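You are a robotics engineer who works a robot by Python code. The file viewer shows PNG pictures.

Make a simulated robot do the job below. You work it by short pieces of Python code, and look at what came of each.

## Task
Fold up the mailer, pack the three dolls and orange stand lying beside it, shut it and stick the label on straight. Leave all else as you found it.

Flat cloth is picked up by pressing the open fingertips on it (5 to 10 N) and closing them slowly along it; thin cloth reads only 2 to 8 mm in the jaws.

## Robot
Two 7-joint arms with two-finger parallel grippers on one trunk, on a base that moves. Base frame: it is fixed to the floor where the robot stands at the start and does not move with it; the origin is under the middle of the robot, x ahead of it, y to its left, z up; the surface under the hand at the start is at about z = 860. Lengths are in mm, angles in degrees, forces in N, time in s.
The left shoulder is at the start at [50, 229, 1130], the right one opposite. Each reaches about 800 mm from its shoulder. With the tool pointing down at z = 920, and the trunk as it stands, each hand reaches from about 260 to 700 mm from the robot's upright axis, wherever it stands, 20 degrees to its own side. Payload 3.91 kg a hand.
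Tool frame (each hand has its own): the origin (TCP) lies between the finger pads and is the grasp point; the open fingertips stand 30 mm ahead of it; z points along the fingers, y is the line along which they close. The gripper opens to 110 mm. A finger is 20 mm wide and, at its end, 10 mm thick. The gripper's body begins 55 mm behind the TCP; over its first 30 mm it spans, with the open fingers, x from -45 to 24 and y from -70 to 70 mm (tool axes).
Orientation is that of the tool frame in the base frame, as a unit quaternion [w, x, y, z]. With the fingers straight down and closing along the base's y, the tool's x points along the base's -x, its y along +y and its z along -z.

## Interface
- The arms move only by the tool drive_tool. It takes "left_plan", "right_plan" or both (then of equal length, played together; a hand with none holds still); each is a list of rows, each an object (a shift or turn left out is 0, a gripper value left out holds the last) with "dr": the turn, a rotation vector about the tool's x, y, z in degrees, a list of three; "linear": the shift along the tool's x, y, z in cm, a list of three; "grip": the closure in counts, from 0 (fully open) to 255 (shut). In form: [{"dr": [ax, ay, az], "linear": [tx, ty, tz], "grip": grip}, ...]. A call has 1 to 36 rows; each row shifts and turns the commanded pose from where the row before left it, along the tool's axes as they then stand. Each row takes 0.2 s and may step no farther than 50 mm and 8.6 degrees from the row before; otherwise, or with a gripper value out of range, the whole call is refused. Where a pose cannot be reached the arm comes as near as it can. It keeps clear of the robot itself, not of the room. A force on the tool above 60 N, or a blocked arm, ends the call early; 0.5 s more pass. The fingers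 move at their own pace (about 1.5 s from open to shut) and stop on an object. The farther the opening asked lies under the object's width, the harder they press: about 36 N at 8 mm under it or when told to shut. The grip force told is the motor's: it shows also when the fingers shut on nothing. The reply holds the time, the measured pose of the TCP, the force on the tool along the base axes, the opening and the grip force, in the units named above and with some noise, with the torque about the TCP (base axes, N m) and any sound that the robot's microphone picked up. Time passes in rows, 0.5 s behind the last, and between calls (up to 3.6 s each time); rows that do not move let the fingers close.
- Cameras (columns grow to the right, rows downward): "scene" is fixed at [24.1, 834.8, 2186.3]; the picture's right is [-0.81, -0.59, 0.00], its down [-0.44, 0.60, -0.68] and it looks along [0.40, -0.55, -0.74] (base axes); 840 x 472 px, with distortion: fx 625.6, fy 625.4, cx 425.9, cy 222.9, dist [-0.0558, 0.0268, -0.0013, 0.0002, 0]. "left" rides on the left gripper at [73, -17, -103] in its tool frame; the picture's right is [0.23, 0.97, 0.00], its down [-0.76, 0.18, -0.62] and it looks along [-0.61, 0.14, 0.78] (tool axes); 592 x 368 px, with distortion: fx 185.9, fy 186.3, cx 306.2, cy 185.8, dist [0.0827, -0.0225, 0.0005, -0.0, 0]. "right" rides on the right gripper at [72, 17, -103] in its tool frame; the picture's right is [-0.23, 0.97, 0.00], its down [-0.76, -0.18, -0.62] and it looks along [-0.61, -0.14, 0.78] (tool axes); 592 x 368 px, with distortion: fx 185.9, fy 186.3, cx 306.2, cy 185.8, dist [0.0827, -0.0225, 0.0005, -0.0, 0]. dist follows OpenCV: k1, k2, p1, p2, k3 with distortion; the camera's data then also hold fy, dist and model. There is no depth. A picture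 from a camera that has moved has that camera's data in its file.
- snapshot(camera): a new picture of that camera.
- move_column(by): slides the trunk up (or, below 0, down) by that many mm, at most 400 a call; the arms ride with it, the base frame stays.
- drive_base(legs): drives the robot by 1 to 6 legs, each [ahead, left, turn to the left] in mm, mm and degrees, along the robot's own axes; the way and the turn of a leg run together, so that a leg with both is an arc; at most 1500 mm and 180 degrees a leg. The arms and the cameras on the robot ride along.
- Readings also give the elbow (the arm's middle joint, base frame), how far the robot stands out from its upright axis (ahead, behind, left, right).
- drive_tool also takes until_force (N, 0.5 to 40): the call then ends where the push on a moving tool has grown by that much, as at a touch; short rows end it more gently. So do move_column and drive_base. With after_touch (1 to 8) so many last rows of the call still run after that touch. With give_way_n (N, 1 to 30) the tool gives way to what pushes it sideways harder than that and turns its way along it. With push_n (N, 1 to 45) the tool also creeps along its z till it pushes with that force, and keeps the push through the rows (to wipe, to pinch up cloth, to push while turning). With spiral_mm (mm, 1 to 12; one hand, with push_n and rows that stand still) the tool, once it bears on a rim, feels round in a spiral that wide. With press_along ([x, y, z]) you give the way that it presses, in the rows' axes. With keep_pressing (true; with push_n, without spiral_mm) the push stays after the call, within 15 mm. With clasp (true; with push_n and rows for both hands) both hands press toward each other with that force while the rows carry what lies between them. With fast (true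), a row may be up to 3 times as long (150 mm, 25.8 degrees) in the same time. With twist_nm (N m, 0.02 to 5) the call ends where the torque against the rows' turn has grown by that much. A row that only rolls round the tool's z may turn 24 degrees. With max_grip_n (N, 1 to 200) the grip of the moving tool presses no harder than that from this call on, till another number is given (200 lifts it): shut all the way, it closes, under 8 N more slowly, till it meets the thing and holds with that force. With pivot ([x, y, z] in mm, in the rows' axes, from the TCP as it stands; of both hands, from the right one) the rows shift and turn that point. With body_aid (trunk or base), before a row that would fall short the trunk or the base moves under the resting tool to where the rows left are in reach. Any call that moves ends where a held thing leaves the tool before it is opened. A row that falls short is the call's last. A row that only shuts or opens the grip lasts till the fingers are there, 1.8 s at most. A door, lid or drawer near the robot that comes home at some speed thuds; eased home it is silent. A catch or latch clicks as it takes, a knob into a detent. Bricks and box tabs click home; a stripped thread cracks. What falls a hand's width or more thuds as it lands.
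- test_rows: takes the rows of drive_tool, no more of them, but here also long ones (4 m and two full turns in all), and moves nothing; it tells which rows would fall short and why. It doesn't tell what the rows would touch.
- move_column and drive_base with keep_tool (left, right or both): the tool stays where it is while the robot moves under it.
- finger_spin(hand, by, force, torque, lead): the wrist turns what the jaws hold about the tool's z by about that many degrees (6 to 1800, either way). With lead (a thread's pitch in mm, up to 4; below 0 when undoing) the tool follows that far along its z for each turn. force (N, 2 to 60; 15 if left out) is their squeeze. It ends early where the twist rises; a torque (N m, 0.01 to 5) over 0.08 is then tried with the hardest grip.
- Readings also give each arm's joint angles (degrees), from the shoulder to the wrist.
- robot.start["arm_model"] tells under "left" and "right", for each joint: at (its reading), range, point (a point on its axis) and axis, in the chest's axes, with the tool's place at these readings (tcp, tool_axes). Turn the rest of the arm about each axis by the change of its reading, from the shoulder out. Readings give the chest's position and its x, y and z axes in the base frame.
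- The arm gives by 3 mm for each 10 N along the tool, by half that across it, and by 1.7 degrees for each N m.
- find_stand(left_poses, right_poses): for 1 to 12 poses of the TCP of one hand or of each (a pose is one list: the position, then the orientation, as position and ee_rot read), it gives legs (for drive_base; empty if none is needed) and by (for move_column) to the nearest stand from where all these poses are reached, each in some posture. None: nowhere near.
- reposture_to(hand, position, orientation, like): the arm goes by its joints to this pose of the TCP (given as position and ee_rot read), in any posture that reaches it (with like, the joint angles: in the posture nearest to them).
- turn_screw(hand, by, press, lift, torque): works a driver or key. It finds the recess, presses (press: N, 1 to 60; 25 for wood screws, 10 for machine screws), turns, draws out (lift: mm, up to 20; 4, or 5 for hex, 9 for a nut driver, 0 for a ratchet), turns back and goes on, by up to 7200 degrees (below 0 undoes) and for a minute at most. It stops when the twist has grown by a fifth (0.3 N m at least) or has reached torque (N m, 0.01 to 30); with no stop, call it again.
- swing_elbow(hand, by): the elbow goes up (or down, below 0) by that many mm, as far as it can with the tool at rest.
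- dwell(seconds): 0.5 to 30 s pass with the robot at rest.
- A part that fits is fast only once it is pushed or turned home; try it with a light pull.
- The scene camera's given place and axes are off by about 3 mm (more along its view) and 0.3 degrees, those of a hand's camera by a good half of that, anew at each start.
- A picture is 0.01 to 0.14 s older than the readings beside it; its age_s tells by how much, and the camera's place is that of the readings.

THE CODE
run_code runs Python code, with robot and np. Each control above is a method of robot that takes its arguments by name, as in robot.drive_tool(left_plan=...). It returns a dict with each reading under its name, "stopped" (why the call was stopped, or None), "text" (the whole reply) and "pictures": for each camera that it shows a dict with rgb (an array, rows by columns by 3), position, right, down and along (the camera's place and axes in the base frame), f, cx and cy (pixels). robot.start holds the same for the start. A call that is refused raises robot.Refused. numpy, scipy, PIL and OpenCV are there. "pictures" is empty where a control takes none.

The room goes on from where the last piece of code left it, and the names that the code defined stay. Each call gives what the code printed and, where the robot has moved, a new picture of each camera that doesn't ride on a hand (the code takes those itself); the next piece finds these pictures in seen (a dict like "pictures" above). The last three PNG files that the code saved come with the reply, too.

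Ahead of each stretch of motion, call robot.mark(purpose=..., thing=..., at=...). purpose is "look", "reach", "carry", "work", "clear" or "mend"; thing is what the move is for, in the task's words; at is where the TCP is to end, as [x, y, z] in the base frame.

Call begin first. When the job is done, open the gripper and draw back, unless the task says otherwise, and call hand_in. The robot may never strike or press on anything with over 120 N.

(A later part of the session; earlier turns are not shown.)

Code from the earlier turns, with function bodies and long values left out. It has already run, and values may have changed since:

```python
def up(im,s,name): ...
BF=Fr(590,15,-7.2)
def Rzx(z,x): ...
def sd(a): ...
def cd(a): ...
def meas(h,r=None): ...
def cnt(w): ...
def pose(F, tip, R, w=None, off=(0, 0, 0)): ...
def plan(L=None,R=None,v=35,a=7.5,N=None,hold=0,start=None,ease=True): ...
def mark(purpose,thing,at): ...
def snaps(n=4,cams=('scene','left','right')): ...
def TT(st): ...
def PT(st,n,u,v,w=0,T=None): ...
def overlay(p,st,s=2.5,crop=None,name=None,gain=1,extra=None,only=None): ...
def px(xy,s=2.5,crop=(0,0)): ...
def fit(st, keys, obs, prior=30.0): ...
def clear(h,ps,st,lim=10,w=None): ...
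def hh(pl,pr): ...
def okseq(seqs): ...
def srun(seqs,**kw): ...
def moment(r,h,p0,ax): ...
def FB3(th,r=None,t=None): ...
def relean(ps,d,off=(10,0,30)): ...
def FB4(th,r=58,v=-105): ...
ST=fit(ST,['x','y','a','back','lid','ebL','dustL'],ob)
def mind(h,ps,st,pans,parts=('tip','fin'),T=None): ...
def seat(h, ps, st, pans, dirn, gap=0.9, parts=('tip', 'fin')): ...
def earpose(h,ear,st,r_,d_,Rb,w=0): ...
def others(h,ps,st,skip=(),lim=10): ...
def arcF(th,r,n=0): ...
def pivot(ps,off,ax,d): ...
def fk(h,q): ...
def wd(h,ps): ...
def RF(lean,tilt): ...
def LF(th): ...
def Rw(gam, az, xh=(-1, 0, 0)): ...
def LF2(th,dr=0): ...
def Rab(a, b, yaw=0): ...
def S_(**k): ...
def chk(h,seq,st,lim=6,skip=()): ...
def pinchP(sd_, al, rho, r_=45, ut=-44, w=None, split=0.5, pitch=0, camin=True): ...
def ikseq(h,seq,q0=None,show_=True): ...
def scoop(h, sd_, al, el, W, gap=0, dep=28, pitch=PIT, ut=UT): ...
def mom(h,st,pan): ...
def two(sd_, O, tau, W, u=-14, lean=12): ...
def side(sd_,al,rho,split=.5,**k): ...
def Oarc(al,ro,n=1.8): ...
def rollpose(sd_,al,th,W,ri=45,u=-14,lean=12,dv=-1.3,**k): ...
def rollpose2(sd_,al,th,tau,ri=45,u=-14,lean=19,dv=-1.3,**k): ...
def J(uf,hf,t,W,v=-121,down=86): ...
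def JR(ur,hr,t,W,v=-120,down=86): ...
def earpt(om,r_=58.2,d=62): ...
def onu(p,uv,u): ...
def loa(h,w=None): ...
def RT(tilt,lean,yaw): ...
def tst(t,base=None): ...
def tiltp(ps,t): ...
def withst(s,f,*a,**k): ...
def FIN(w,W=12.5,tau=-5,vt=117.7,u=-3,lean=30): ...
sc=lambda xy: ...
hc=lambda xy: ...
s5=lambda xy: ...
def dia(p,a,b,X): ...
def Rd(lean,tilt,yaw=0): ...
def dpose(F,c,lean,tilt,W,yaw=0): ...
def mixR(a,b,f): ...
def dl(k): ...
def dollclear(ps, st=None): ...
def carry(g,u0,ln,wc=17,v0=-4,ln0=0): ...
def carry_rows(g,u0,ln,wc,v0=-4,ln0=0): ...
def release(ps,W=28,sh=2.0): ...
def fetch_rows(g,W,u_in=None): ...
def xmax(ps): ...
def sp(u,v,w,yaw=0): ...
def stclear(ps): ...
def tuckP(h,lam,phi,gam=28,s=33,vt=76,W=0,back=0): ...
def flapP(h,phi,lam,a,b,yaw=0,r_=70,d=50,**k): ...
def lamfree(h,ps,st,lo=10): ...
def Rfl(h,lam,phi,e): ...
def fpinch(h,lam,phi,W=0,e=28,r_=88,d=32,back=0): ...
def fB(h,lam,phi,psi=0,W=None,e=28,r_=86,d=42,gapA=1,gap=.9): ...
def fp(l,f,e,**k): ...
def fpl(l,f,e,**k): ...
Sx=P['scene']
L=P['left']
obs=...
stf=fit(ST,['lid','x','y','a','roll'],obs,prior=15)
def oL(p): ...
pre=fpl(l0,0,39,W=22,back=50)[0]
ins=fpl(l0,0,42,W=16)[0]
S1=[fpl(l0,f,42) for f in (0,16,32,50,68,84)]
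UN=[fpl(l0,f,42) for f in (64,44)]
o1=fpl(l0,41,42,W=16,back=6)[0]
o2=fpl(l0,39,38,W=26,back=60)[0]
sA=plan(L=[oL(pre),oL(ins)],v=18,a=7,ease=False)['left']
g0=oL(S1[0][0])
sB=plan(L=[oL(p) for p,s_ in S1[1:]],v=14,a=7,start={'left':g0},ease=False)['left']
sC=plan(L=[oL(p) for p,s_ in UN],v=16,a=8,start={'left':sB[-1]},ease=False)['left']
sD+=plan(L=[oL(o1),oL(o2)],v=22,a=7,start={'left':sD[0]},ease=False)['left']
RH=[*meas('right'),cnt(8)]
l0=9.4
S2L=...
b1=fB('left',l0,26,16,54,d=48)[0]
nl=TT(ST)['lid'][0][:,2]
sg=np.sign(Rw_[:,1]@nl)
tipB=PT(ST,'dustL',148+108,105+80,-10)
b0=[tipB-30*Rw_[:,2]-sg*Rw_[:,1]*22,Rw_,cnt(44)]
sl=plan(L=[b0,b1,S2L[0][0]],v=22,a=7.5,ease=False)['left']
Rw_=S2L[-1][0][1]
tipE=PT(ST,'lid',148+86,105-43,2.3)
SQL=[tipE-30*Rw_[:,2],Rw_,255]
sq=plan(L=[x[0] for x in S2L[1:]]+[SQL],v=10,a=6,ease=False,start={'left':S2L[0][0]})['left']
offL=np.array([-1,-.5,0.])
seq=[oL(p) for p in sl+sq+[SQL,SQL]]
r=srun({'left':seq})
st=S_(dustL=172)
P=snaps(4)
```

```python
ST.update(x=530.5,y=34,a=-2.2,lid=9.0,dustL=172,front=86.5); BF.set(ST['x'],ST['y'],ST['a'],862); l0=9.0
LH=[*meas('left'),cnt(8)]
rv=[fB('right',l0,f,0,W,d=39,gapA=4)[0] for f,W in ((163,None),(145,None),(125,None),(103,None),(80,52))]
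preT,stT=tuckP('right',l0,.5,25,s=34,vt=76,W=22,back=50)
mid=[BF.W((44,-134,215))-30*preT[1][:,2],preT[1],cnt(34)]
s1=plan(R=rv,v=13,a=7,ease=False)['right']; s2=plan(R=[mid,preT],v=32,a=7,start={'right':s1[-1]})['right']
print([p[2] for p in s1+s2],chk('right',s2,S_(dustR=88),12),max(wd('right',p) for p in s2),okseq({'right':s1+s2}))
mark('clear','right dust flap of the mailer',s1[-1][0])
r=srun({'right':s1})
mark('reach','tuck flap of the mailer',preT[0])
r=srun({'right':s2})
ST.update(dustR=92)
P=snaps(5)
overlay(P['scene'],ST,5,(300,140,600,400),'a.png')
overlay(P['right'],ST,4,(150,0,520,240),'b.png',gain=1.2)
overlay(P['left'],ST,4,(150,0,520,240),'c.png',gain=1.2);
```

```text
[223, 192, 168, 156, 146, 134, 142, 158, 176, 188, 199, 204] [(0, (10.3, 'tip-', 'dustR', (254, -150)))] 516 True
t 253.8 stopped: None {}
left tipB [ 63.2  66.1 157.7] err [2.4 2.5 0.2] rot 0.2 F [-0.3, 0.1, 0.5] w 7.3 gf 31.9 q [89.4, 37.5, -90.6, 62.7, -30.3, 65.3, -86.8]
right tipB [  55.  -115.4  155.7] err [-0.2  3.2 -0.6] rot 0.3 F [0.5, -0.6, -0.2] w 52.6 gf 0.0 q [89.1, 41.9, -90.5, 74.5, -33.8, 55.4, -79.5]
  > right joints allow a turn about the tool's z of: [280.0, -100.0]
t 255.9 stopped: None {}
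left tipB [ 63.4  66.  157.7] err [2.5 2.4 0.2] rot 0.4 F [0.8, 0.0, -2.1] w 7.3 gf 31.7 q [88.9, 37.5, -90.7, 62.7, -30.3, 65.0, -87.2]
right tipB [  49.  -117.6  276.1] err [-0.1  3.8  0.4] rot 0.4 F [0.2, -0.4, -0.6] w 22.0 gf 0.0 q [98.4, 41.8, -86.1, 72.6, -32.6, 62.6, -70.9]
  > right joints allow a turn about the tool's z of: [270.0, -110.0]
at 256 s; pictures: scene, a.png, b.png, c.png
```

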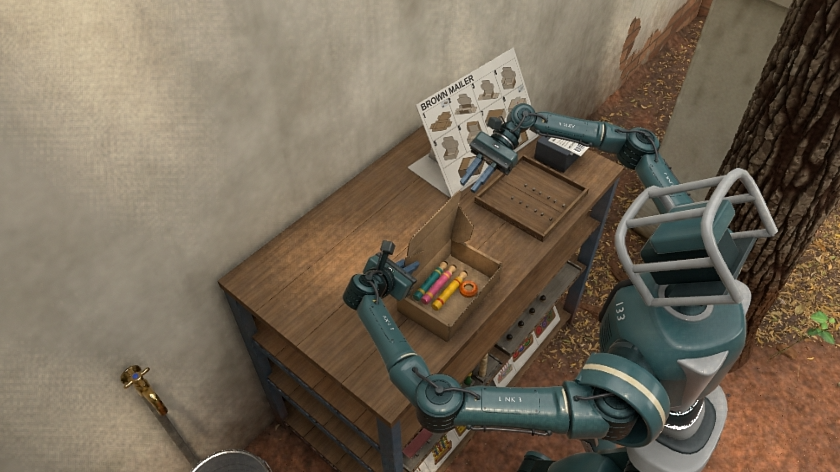

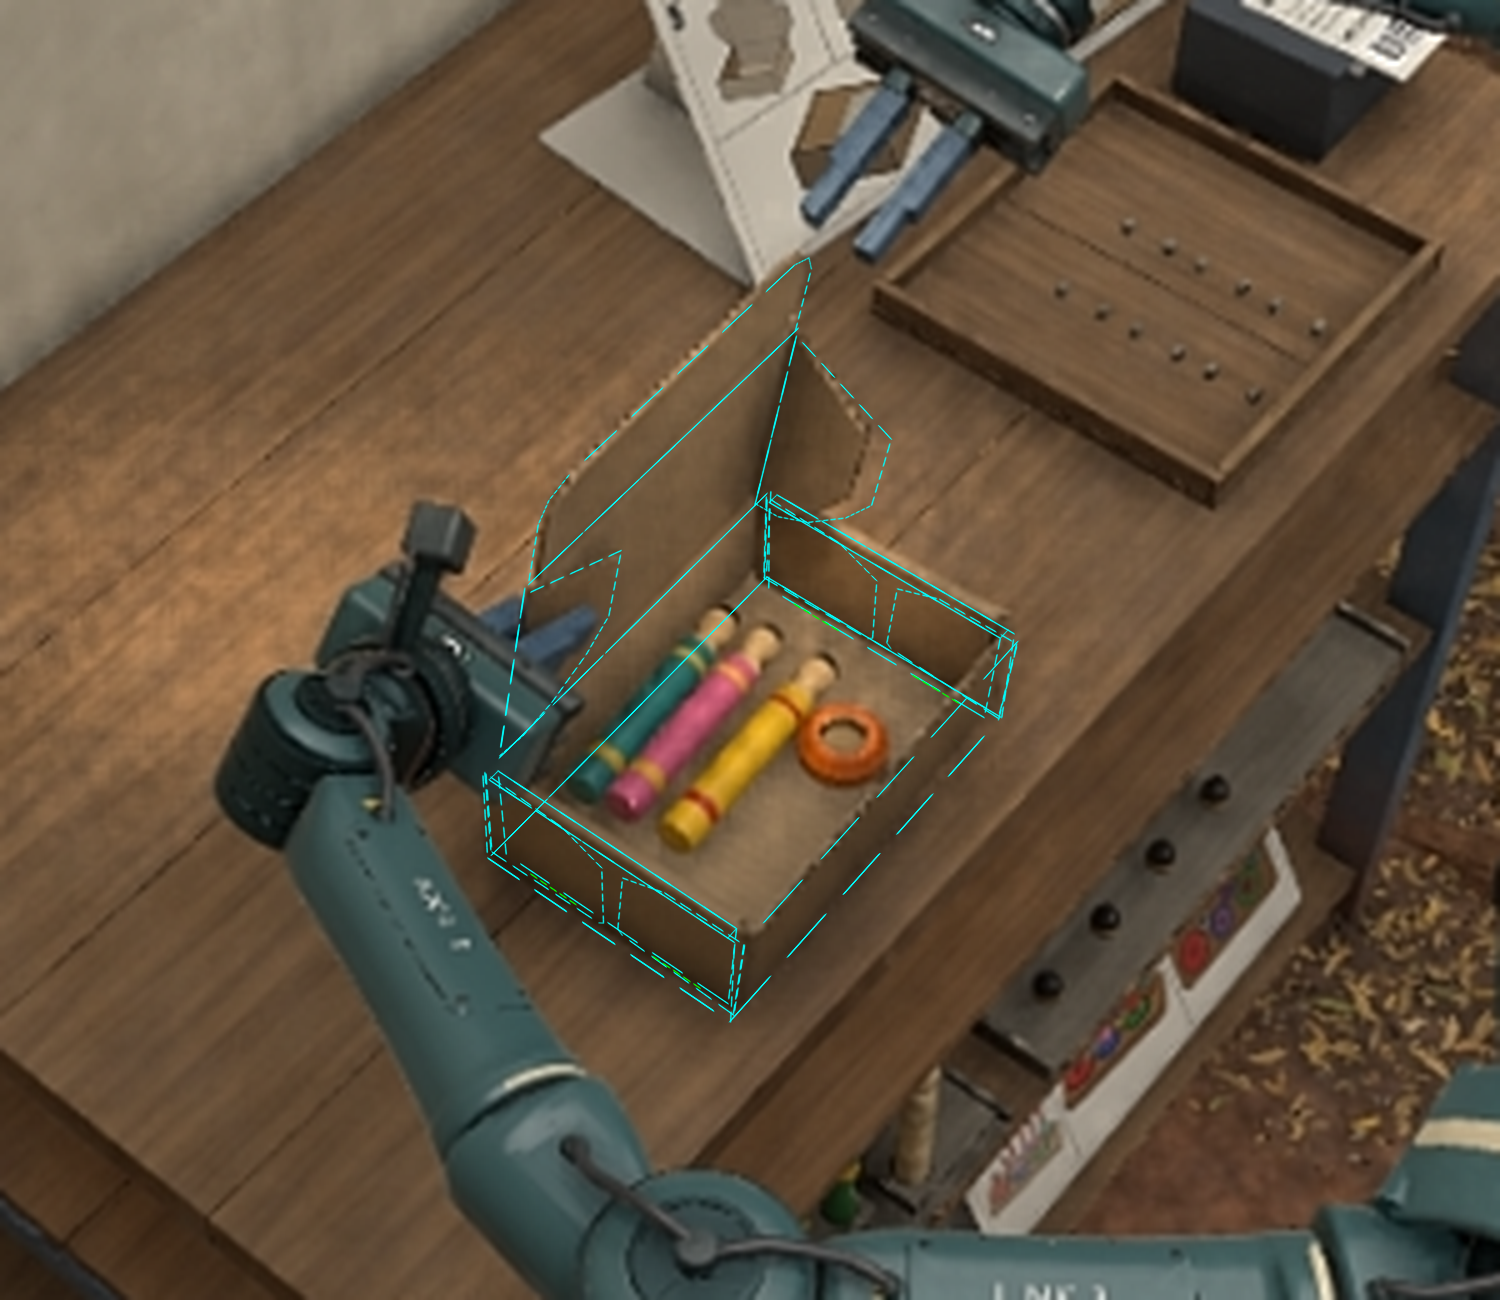

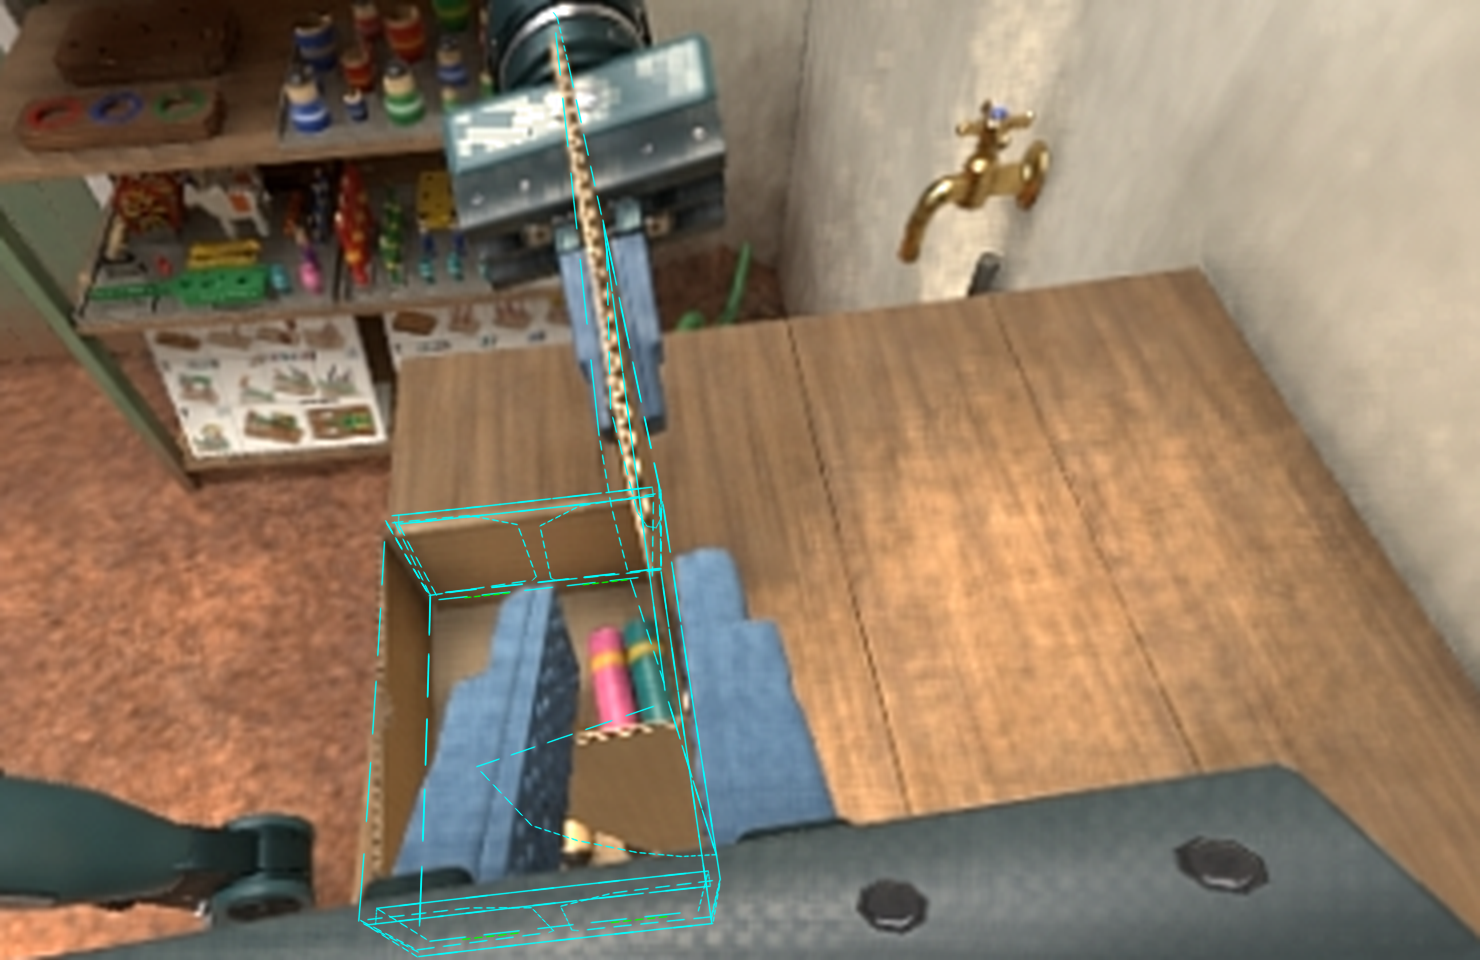

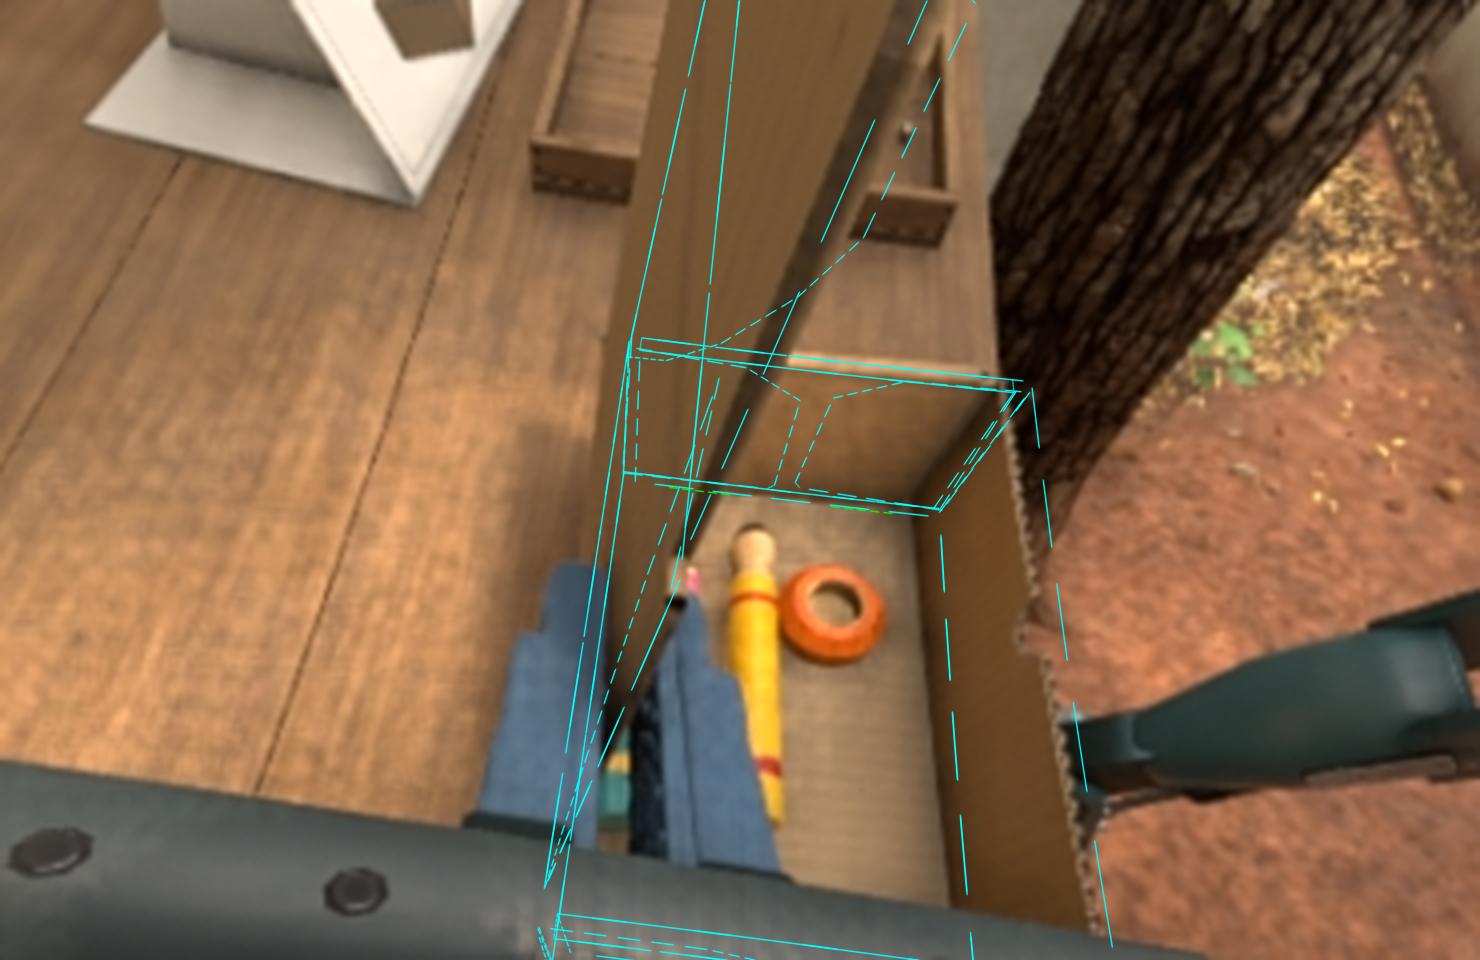

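```python
Sx=P['scene']; L=P['left']; Rr=P['right']; h4=lambda xy:px(xy,4,(150,0))
obs=[(Sx,'outL',-77.5,189.5,s5((740,930))),(Sx,'outR',-77.5,-189.5,s5((1004,620))),(Sx,'dustR',269,-170,s5((868,426))),(Sx,'dustR',213,-170,s5((855,497))),(Sx,'lid',298,-105,s5((794,320))),
(L,'outR',-77.5,-189.5,h4((998,377))),(L,'base',-77,-111,h4((918,514))),(L,'lid',298,105,h4((678,590))),(Rr,'outL',-77.5,189.5,h4((395,524))),(Rr,'base',-77,111,h4((430,600))),(Rr,'lid',298,-105,h4((686,705))),(Rr,'tuck',365,84,h4((555,42)))]
stf=fit(ST,['lid','x','y','a','dustR','tuck'],obs,prior=15)
overlay(Sx,stf,5,(300,140,600,400),'a.png')
overlay(Rr,stf,4,(150,0,520,240),'b.png',gain=1.2)
overlay(L,stf,4,(150,0,520,240),'c.png',gain=1.2);
```

```text
{'lid': 10.1, 'x': 536.4, 'y': 32.7, 'a': -0.5, 'dustR': 93.4, 'tuck': -0.0} res [-1.1  0.9 -0.4  0.1  2.1  1.8  0.5  0.6 -1.4  0.7 -0.2 -1.3  0.4 -0.3  0.2 -1.   0.1 -1.1  0.9  1.6  0.4 -4.6 -0.4 -6.9]
at 256 s; pictures: a.png, b.png, c.png
```

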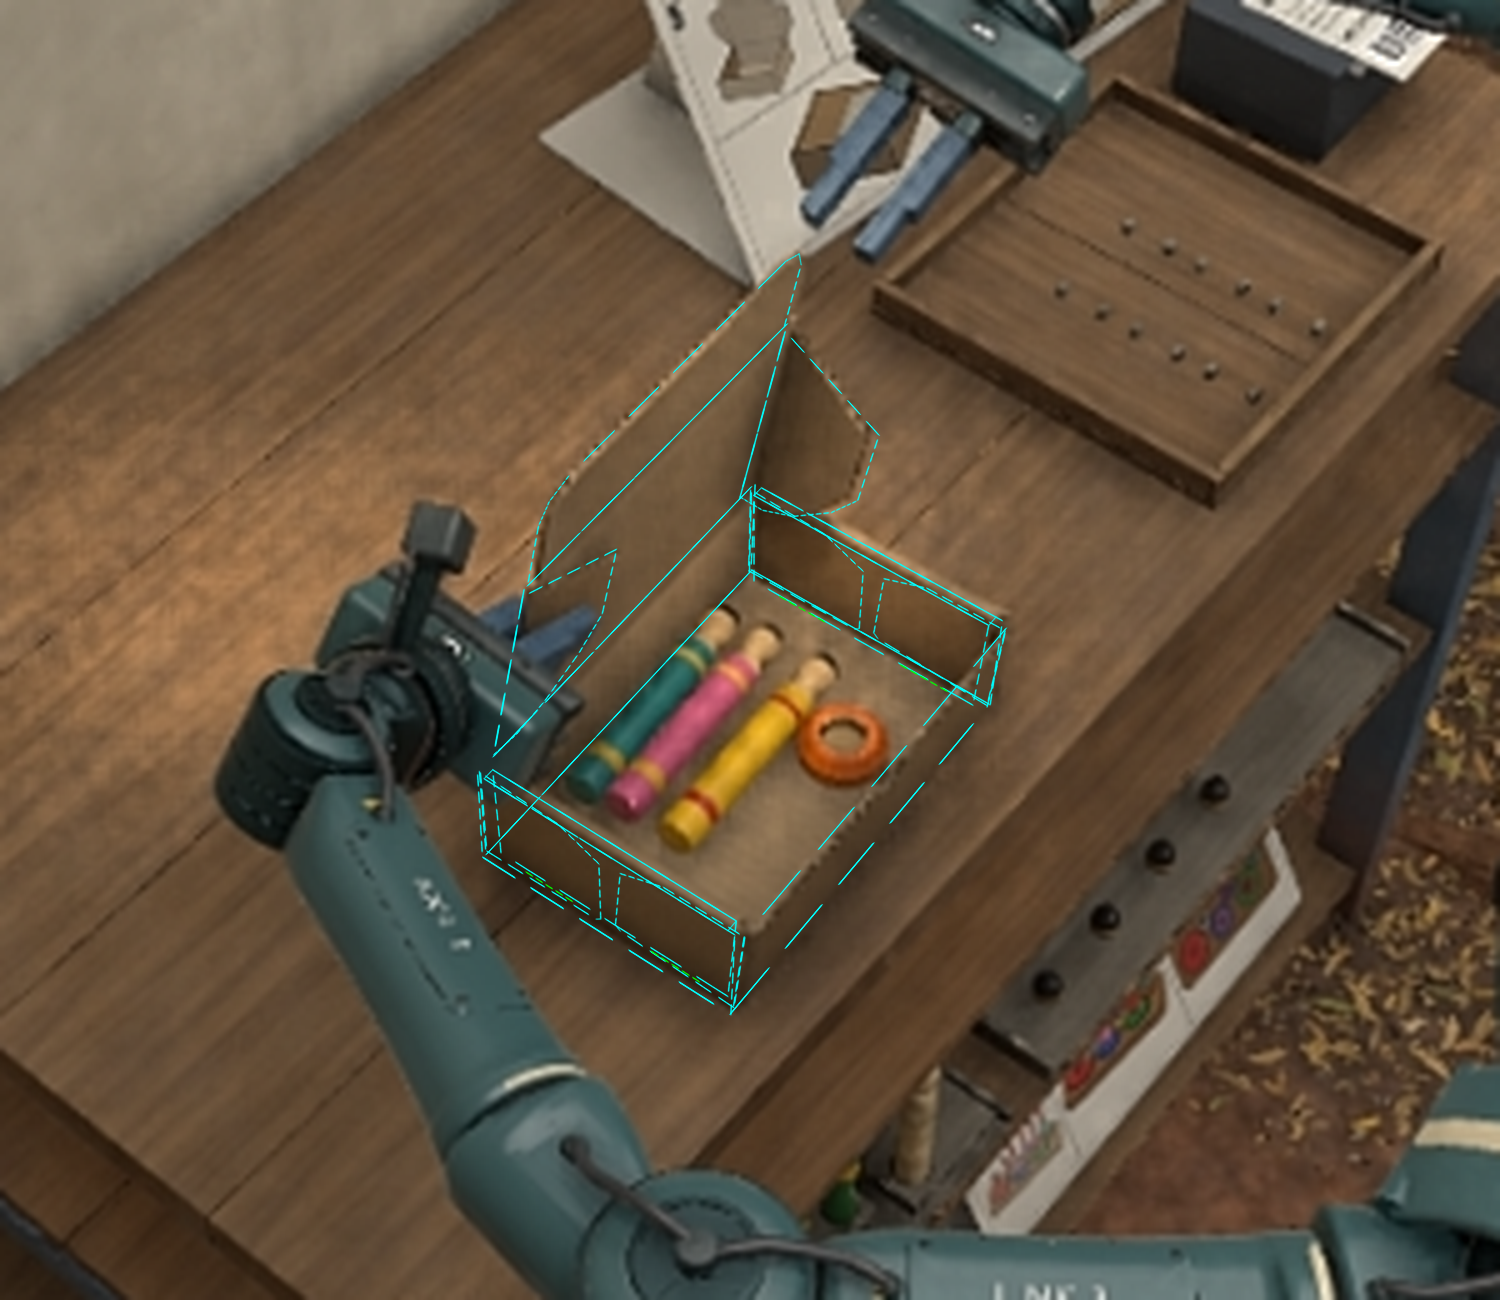

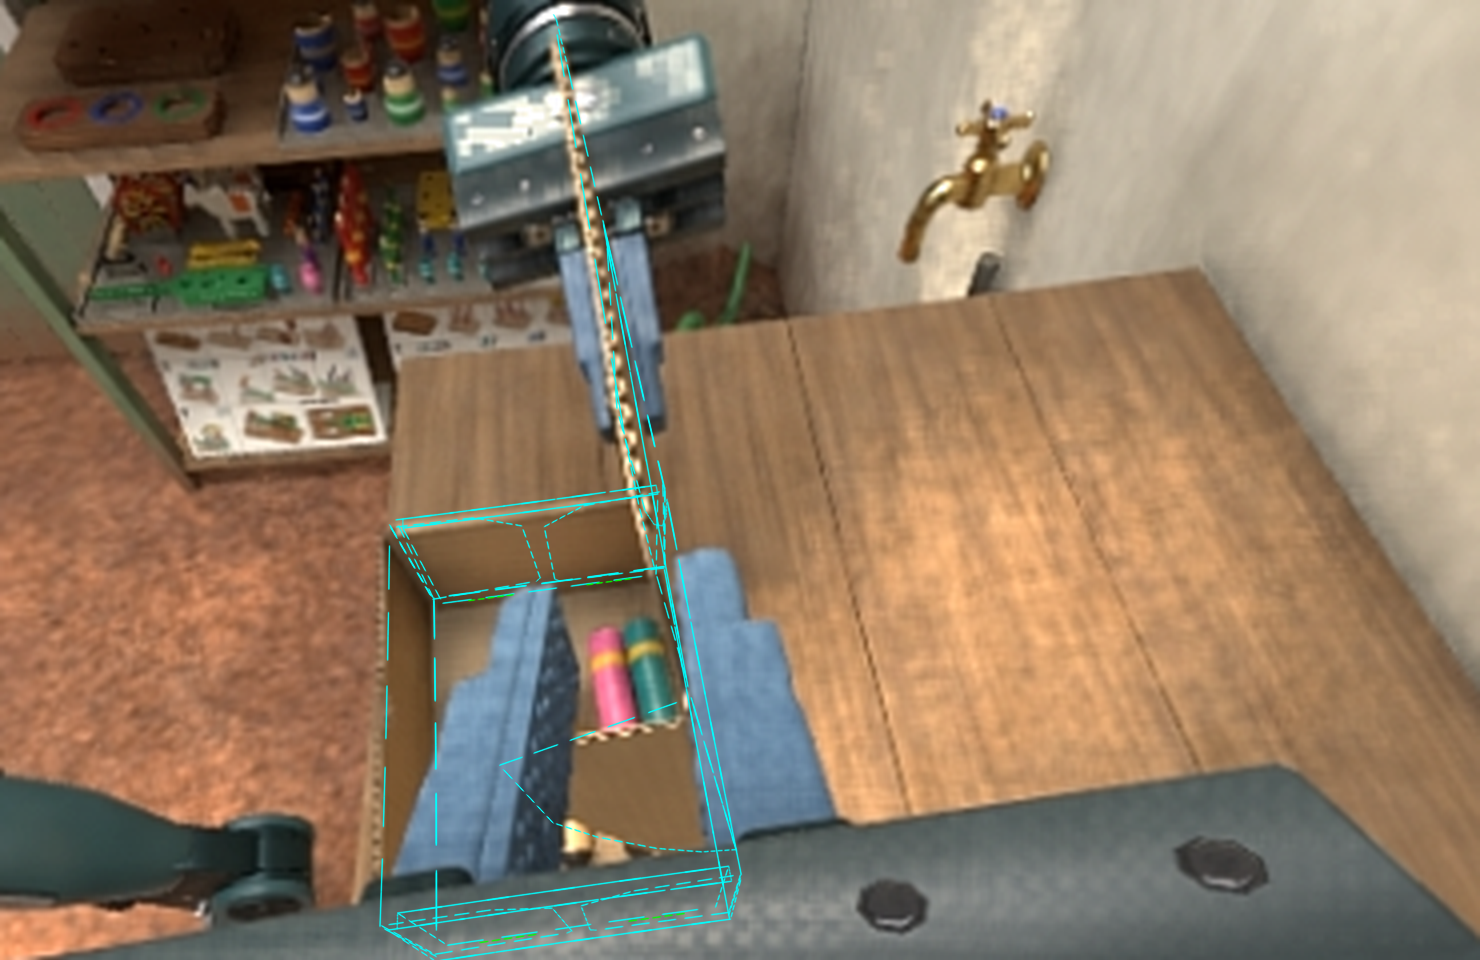

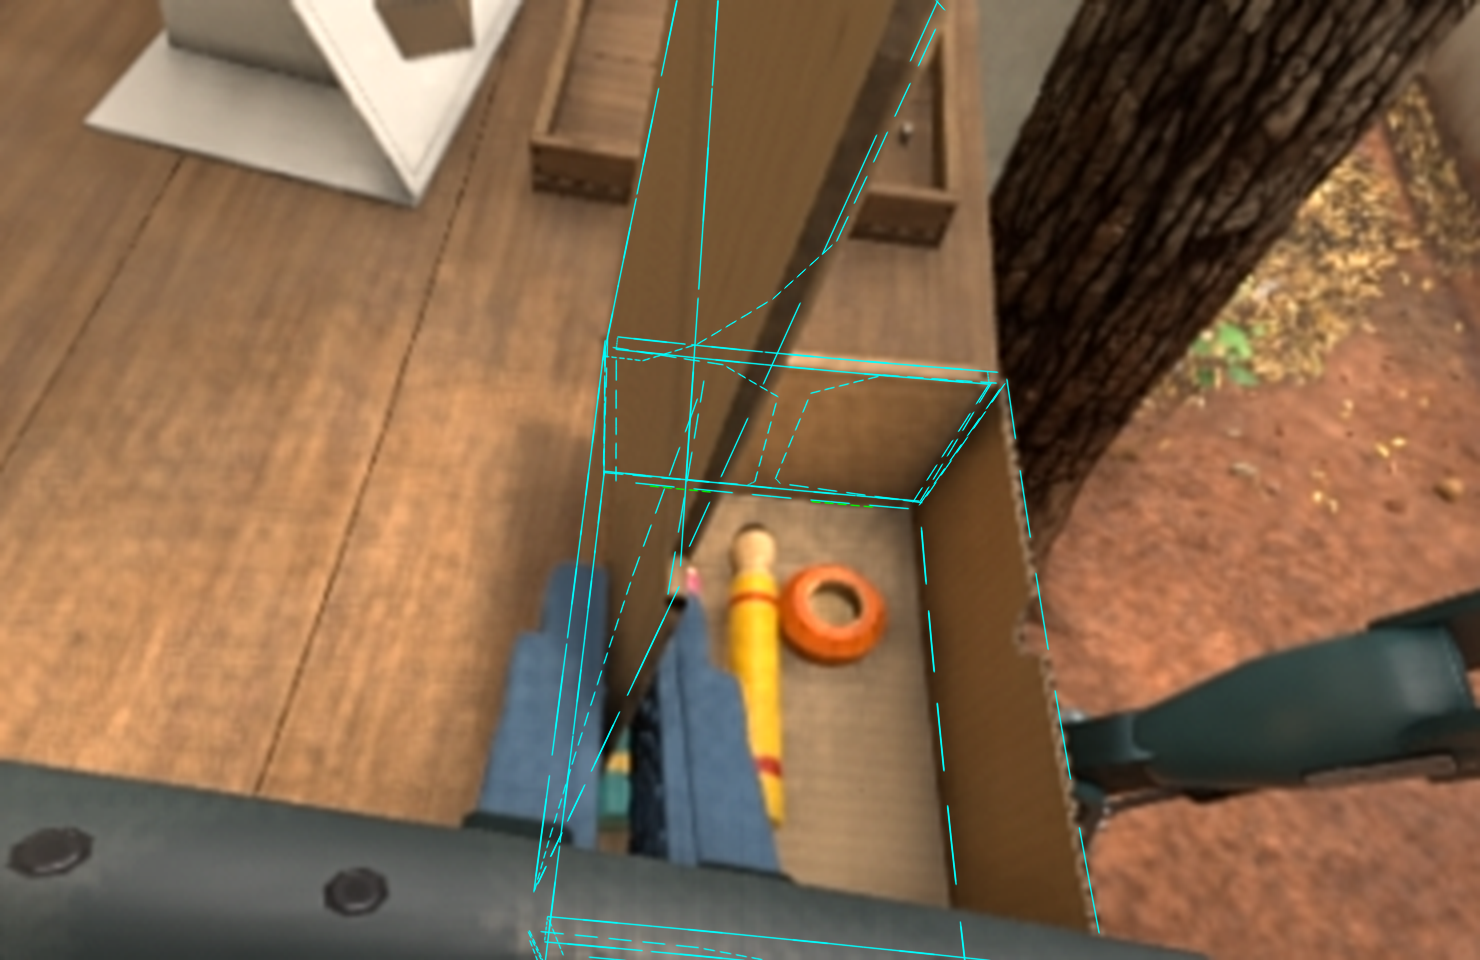

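```python
ST.update(x=535.5,y=31.8,a=-.8,lid=10,tuck=0,dustR=95); BF.set(ST['x'],ST['y'],ST['a'],862); l0=10
LH=[*meas('left'),cnt(8)]
for gam in (15,25):
    Q=[tuckP('right',l0,f,gam,s=38 if gam==15 else 34) for f in (0,20,40,55,68,78)]
    print(gam,[others('right',p,s_,('tuck',),14) for p,s_ in Q[-2:]],hh(LH,Q[-1][0])[0])
    ikseq('right',[p for p,s_ in Q])
def tB(lam,phi,lean,W=None,e=35,s=40,vt=-62,gapA=1,gap=.9,ds=0):
    # right hand: front finger on the tuck's outside, rear finger over the lid
    st=S_(lid=lam,tuck=phi,dustL=92,dustR=94); T=TT(st)
    Rw_=BF.R@Rd(lean,90-e); sg=np.sign(Rw_[:,1]@BF.R[:,0]); kB='-' if sg>0 else '+'; kA='+' if sg>0 else '-'
    c=PT(st,'tuck',298+s,vt,-4)
    q,dd=seat('right',[c-30*Rw_[:,2],Rw_,255],st,['tuck'],T['tuck'][0][:,2],gap=gap,parts=('tip'+kB,'fin'+kB))
    mk=lambda W:[q[0]+sg*Rw_[:,1]*W/2,Rw_,cnt(W)]
    if W is None:
        W=105.
        for i in range(40):
            d=mind('right',mk(W),st,['lid'],('tip'+kA,'fin'+kA),T)[0]
            if abs(d-1.4-gapA)<.3: break
            W-=np.clip(d-1.4-gapA,-3,6); W=min(W,109)
    return mk(W),st,round(W,1),dd[3]
CL=[tB(*a) for a in ((13,38,5,66),(22,55,5,66),(33,72,6,66),(43,87,9,64),(52,99,14),(59,105,19),(65,107,23),(69,106,26),(73,103,28))]
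for ps,st,W,dd in CL:
    tp=BF.B(PT(st,'tuck',365,0,-1.4)); print(st['lid'],st['tuck'],W,dd,BF.B(ps[0]+30*ps[1][:,2]).round(),'tucktip',tp[[0,2]].round(1),wd('right',ps),[x for x in clear('right',ps,st,12) if x[2]!='tuck'][:3])
_=ikseq('right',[x[0] for x in CL])
print(BF.B(PT(ST,'front',-147.5,0,1.4)))
```

```text
15 [[], [(10.0, 'fin-', 'dustR', (280, -138))]] (150.2, 'tip+', 'tip-')
[ 93.  37. -88.  69. -20.  57. -84.] 0.0 [ 308. -400. 1151.]
[  92.   43.  -88.   80.  -21.   47. -102.] 0.0 [ 291. -424. 1145.]
[  90.   47.  -88.   88.  -19.   38. -124.] 0.0 [ 277. -440. 1136.]
[  87.   49.  -88.   92.  -14.   33. -145.] 0.0 [ 269. -448. 1126.]
[  85.   50.  -88.   94.   -7.   30. -166.] 0.0 [ 265. -451. 1117.]
[  74.   49.  -77.   94.  -15.   31. -172.] 0.0 [ 261. -449. 1081.]
25 [[], [(10.4, 'fin-', 'dustR', (280, -138))]] (147.6, 'tip+', 'tip-')
[ 96.  36. -87.  70. -32.  59. -73.] 0.0 [ 310. -395. 1166.]
[ 95.  43. -87.  84. -37.  44. -86.] 0.0 [ 288. -426. 1159.]
[  93.   48.  -88.   95.  -39.   30. -103.] 0.0 [ 270. -447. 1147.]
[  89.   51.  -89.  100.  -34.   21. -123.] 0.0 [ 261. -456. 1134.]
[  85.   52.  -88.  102.  -21.   15. -151.] 0.0 [ 255. -460. 1118.]
[  77.   52.  -81.  103.  -14.   14. -172.] 0.0 [ 252. -460. 1092.]
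13 38 66 (342, -66) [ 57. -62. 258.] tucktip [ -3.4 263.7] 540 []
22 55 66 (346, -66) [ 21. -62. 236.] tucktip [-40.2 230.4] 501 []
33 72 66 (342, -66) [ -9. -62. 201.] tucktip [-66.6 185.1] 464 []
43 87 64 (342, -66) [-26. -62. 170.] tucktip [-75.1 143.2] 437 [(9.3, 'tip+', 'lid', (268, -69))]
52 99 60.1 (342, -66) [-34. -62. 143.] tucktip [-73.  109.9] 418 [(2.4, 'tip+', 'lid', (256, -69)), (10.3, 'fin+', 'lid', (268, -89))]
59 105 61.6 (342, -70) [-36. -62. 126.] tucktip [-69.9  88.6] 406 [(2.6, 'tip+', 'lid', (248, -69)), (10.9, 'fin+', 'lid', (260, -89))]
65 107 63.2 (342, -66) [-38. -62. 112.] tucktip [-68.4  72.6] 398 [(2.5, 'tip+', 'lid', (244, -69)), (11.0, 'fin+', 'lid', (252, -89))]
69 106 64.2 (342, -70) [-41. -62. 104.] tucktip [-69.2  62.5] 391 [(2.6, 'tip+', 'lid', (244, -69)), (9.4, 'tip-', 'front', (-147, -68)), (11.0, 'fin+', 'lid', (252, -89))]
73 103 66.3 (342, -66) [-43. -62.  95.] tucktip [-71.7  52.5] 386 [(2.0, 'tip-', 'front', (-147, -68)), (2.5, 'tip+', 'lid', (244, -69)), (7.9, 'fin-', 'front', (-147, -88))]
[100.  29. -86.  63. -42.  67. -62.] 0.0 [ 326. -362. 1185.]
[ 98.  36. -87.  78. -44.  60. -58.] 0.0 [ 309. -394. 1175.]
[ 96.  41. -89.  89. -47.  53. -56.] 0.0 [ 294. -418. 1161.]
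[ 93.  45. -91.  96. -51.  46. -57.] 0.0 [ 284. -432. 1149.]
[ 91.  47. -93. 101. -56.  40. -59.] 0.0 [ 276. -441. 1138.]
[ 89.  48. -94. 104. -60.  34. -61.] 0.0 [ 271. -446. 1131.]
[ 88.  49. -95. 106. -64.  30. -62.] 0.0 [ 267. -450. 1125.]
[ 87.  50. -96. 108. -68.  27. -62.] 0.0 [ 264. -452. 1121.]
[ 86.  50. -97. 109. -71.  24. -62.] 0.0 [ 262. -454. 1117.]
[-79.91  -0.    72.25]
at 256 s; pictures: none, as the robot has not moved
```

```python
offR=np.array([0,-3,0.])
def oR(p): return [p[0]+offR,p[1],p[2]]
tk=lambda f,**k:oR(tuckP('right',l0,f,20,s=36,**k)[0])
sA=plan(R=[tk(0,W=20,back=42),tk(0,W=16)],v=18,a=7,ease=False)['right']; g0=tk(0)
sB=plan(R=[tk(f) for f in (15,30,45,60,73)],v=14,a=7,start={'right':g0},ease=False)['right']
print(okseq({'right':sA+sB}))
mark('reach','tuck flap of the mailer',g0[0])
r=srun({'right':sA+[g0,g0]})
assert not r['stopped'] and 1.2<r['right_gripper_width']<4
mark('work','tuck flap of the mailer',sB[-1][0])
r=srun({'right':sB})
assert not r['stopped']
ST.update(tuck=73); print('M',mom('right',ST,'tuck'))
def RIM(w,v=115,W=90,e=15,u=-4): return pose(BF,(u,v,w),Rzx([0,-cd(e),-sd(e)],[0,0,1]),W,off=(-9.5,0,0))
rv=[fB('left',l0,f,0,W,d=39,gapA=4)[0] for f,W in ((163,None),(145,None),(125,None),(103,None),(80,52))]
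rv=[[p[0]+[-1,-2,0],p[1],p[2]] for p in rv]
hov=RIM(86,122)
mid=[BF.W((25,134,122))-30*mixR(rv[-1][1],hov[1],.5)[:,2],mixR(rv[-1][1],hov[1],.5),cnt(75)]
s1=plan(L=rv,v=13,a=7,ease=False)['left']; s2=plan(L=[mid,hov],v=26,a=7,start={'left':s1[-1]})['left']
print([p[2] for p in s1+s2],chk('left',s2,S_(dustL=90),10),max(wd('left',p) for p in s2),okseq({'left':s1+s2}))
mark('clear','left dust flap of the mailer',s1[-1][0])
r=srun({'left':s1})
mark('reach','left side wall of the mailer',hov[0])
r=srun({'left':s2})
ST.update(dustL=93)
P=snaps(5)
overlay(P['scene'],ST,5,(300,140,600,400),'a.png')
overlay(P['right'],ST,2.5,name='b.png',gain=1.2)
overlay(P['left'],ST,2.5,name='c.png',gain=1.2);
```

```text
True
t 257.7 stopped: None {}
left tipB [ 59.4  66.4 157.6] err [2.2 2.3 0.1] rot 0.2 F [-1.0, 0.1, -0.8] w 7.2 gf 31.2 q [88.8, 37.4, -90.6, 62.5, -30.3, 65.3, -87.4]
right tipB [ 47.6 -75.9 256.1] err [-1.4  3.1 -0.3] rot 0.3 F [0.5, 0.3, 0.3] w 2.3 gf 36.0 q [92.4, 36.7, -83.1, 70.0, -30.3, 59.2, -76.1]
  > right joints allow a turn about the tool's z of: [280.0, -110.0]
t 260.3 stopped: None {}
left tipB [ 60.3  66.5 157.6] err [2.8 2.4 0.1] rot 0.3 F [1.9, 0.7, -1.6] w 7.3 gf 32.0 q [89.1, 37.5, -90.7, 62.8, -30.4, 64.9, -87.2]
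right tipB [ 19.2 -76.  224.8] err [ 0.3  2.9 -1. ] rot 0.5 F [-1.1, -0.8, 0.1] w 2.3 gf 35.7 q [64.0, 47.6, -61.1, 98.4, -43.9, 28.7, -142.7]
  > right joints allow a turn about the tool's z of: [360.0, -40.0]
M -0.22
[223, 191, 167, 156, 145, 134, 122, 98, 73, 55, 46] [] 537 True
t 261.9 stopped: None {}
left tipB [ 53.7 120.5 155.8] err [ 0.9  3.5 -0.2] rot 0.1 F [0.6, -0.2, 0.4] w 51.9 gf 0.1 q [87.8, 43.6, -89.0, 63.4, -30.3, 68.4, -89.8]
right tipB [ 18.5 -77.  224.5] err [-0.6  2.  -1.4] rot 0.3 F [0.0, 0.0, 0.1] w 2.3 gf 36.1 q [64.2, 47.7, -61.4, 98.6, -44.2, 28.1, -142.2]
  > left joints allow a turn about the tool's z of: [90.0, -280.0]
t 263.2 stopped: None {}
left tipB [ -2.2 122.6  96.4] err [1.6 3.  1.1] rot 0.5 F [-0.7, -0.4, 0.1] w 90.8 gf 0.0 q [74.3, 50.4, -86.7, 71.3, -18.1, 67.1, -96.3]
right tipB [ 18.5 -76.8 224.5] err [-0.6  2.2 -1.4] rot 0.3 F [-0.1, 0.3, -0.4] w 2.3 gf 36.2 q [64.2, 47.7, -61.3, 98.5, -44.2, 28.1, -142.2]
  > left joints allow a turn about the tool's z of: [90.0, -290.0]
at 263 s; pictures: scene, a.png, b.png, c.png
```

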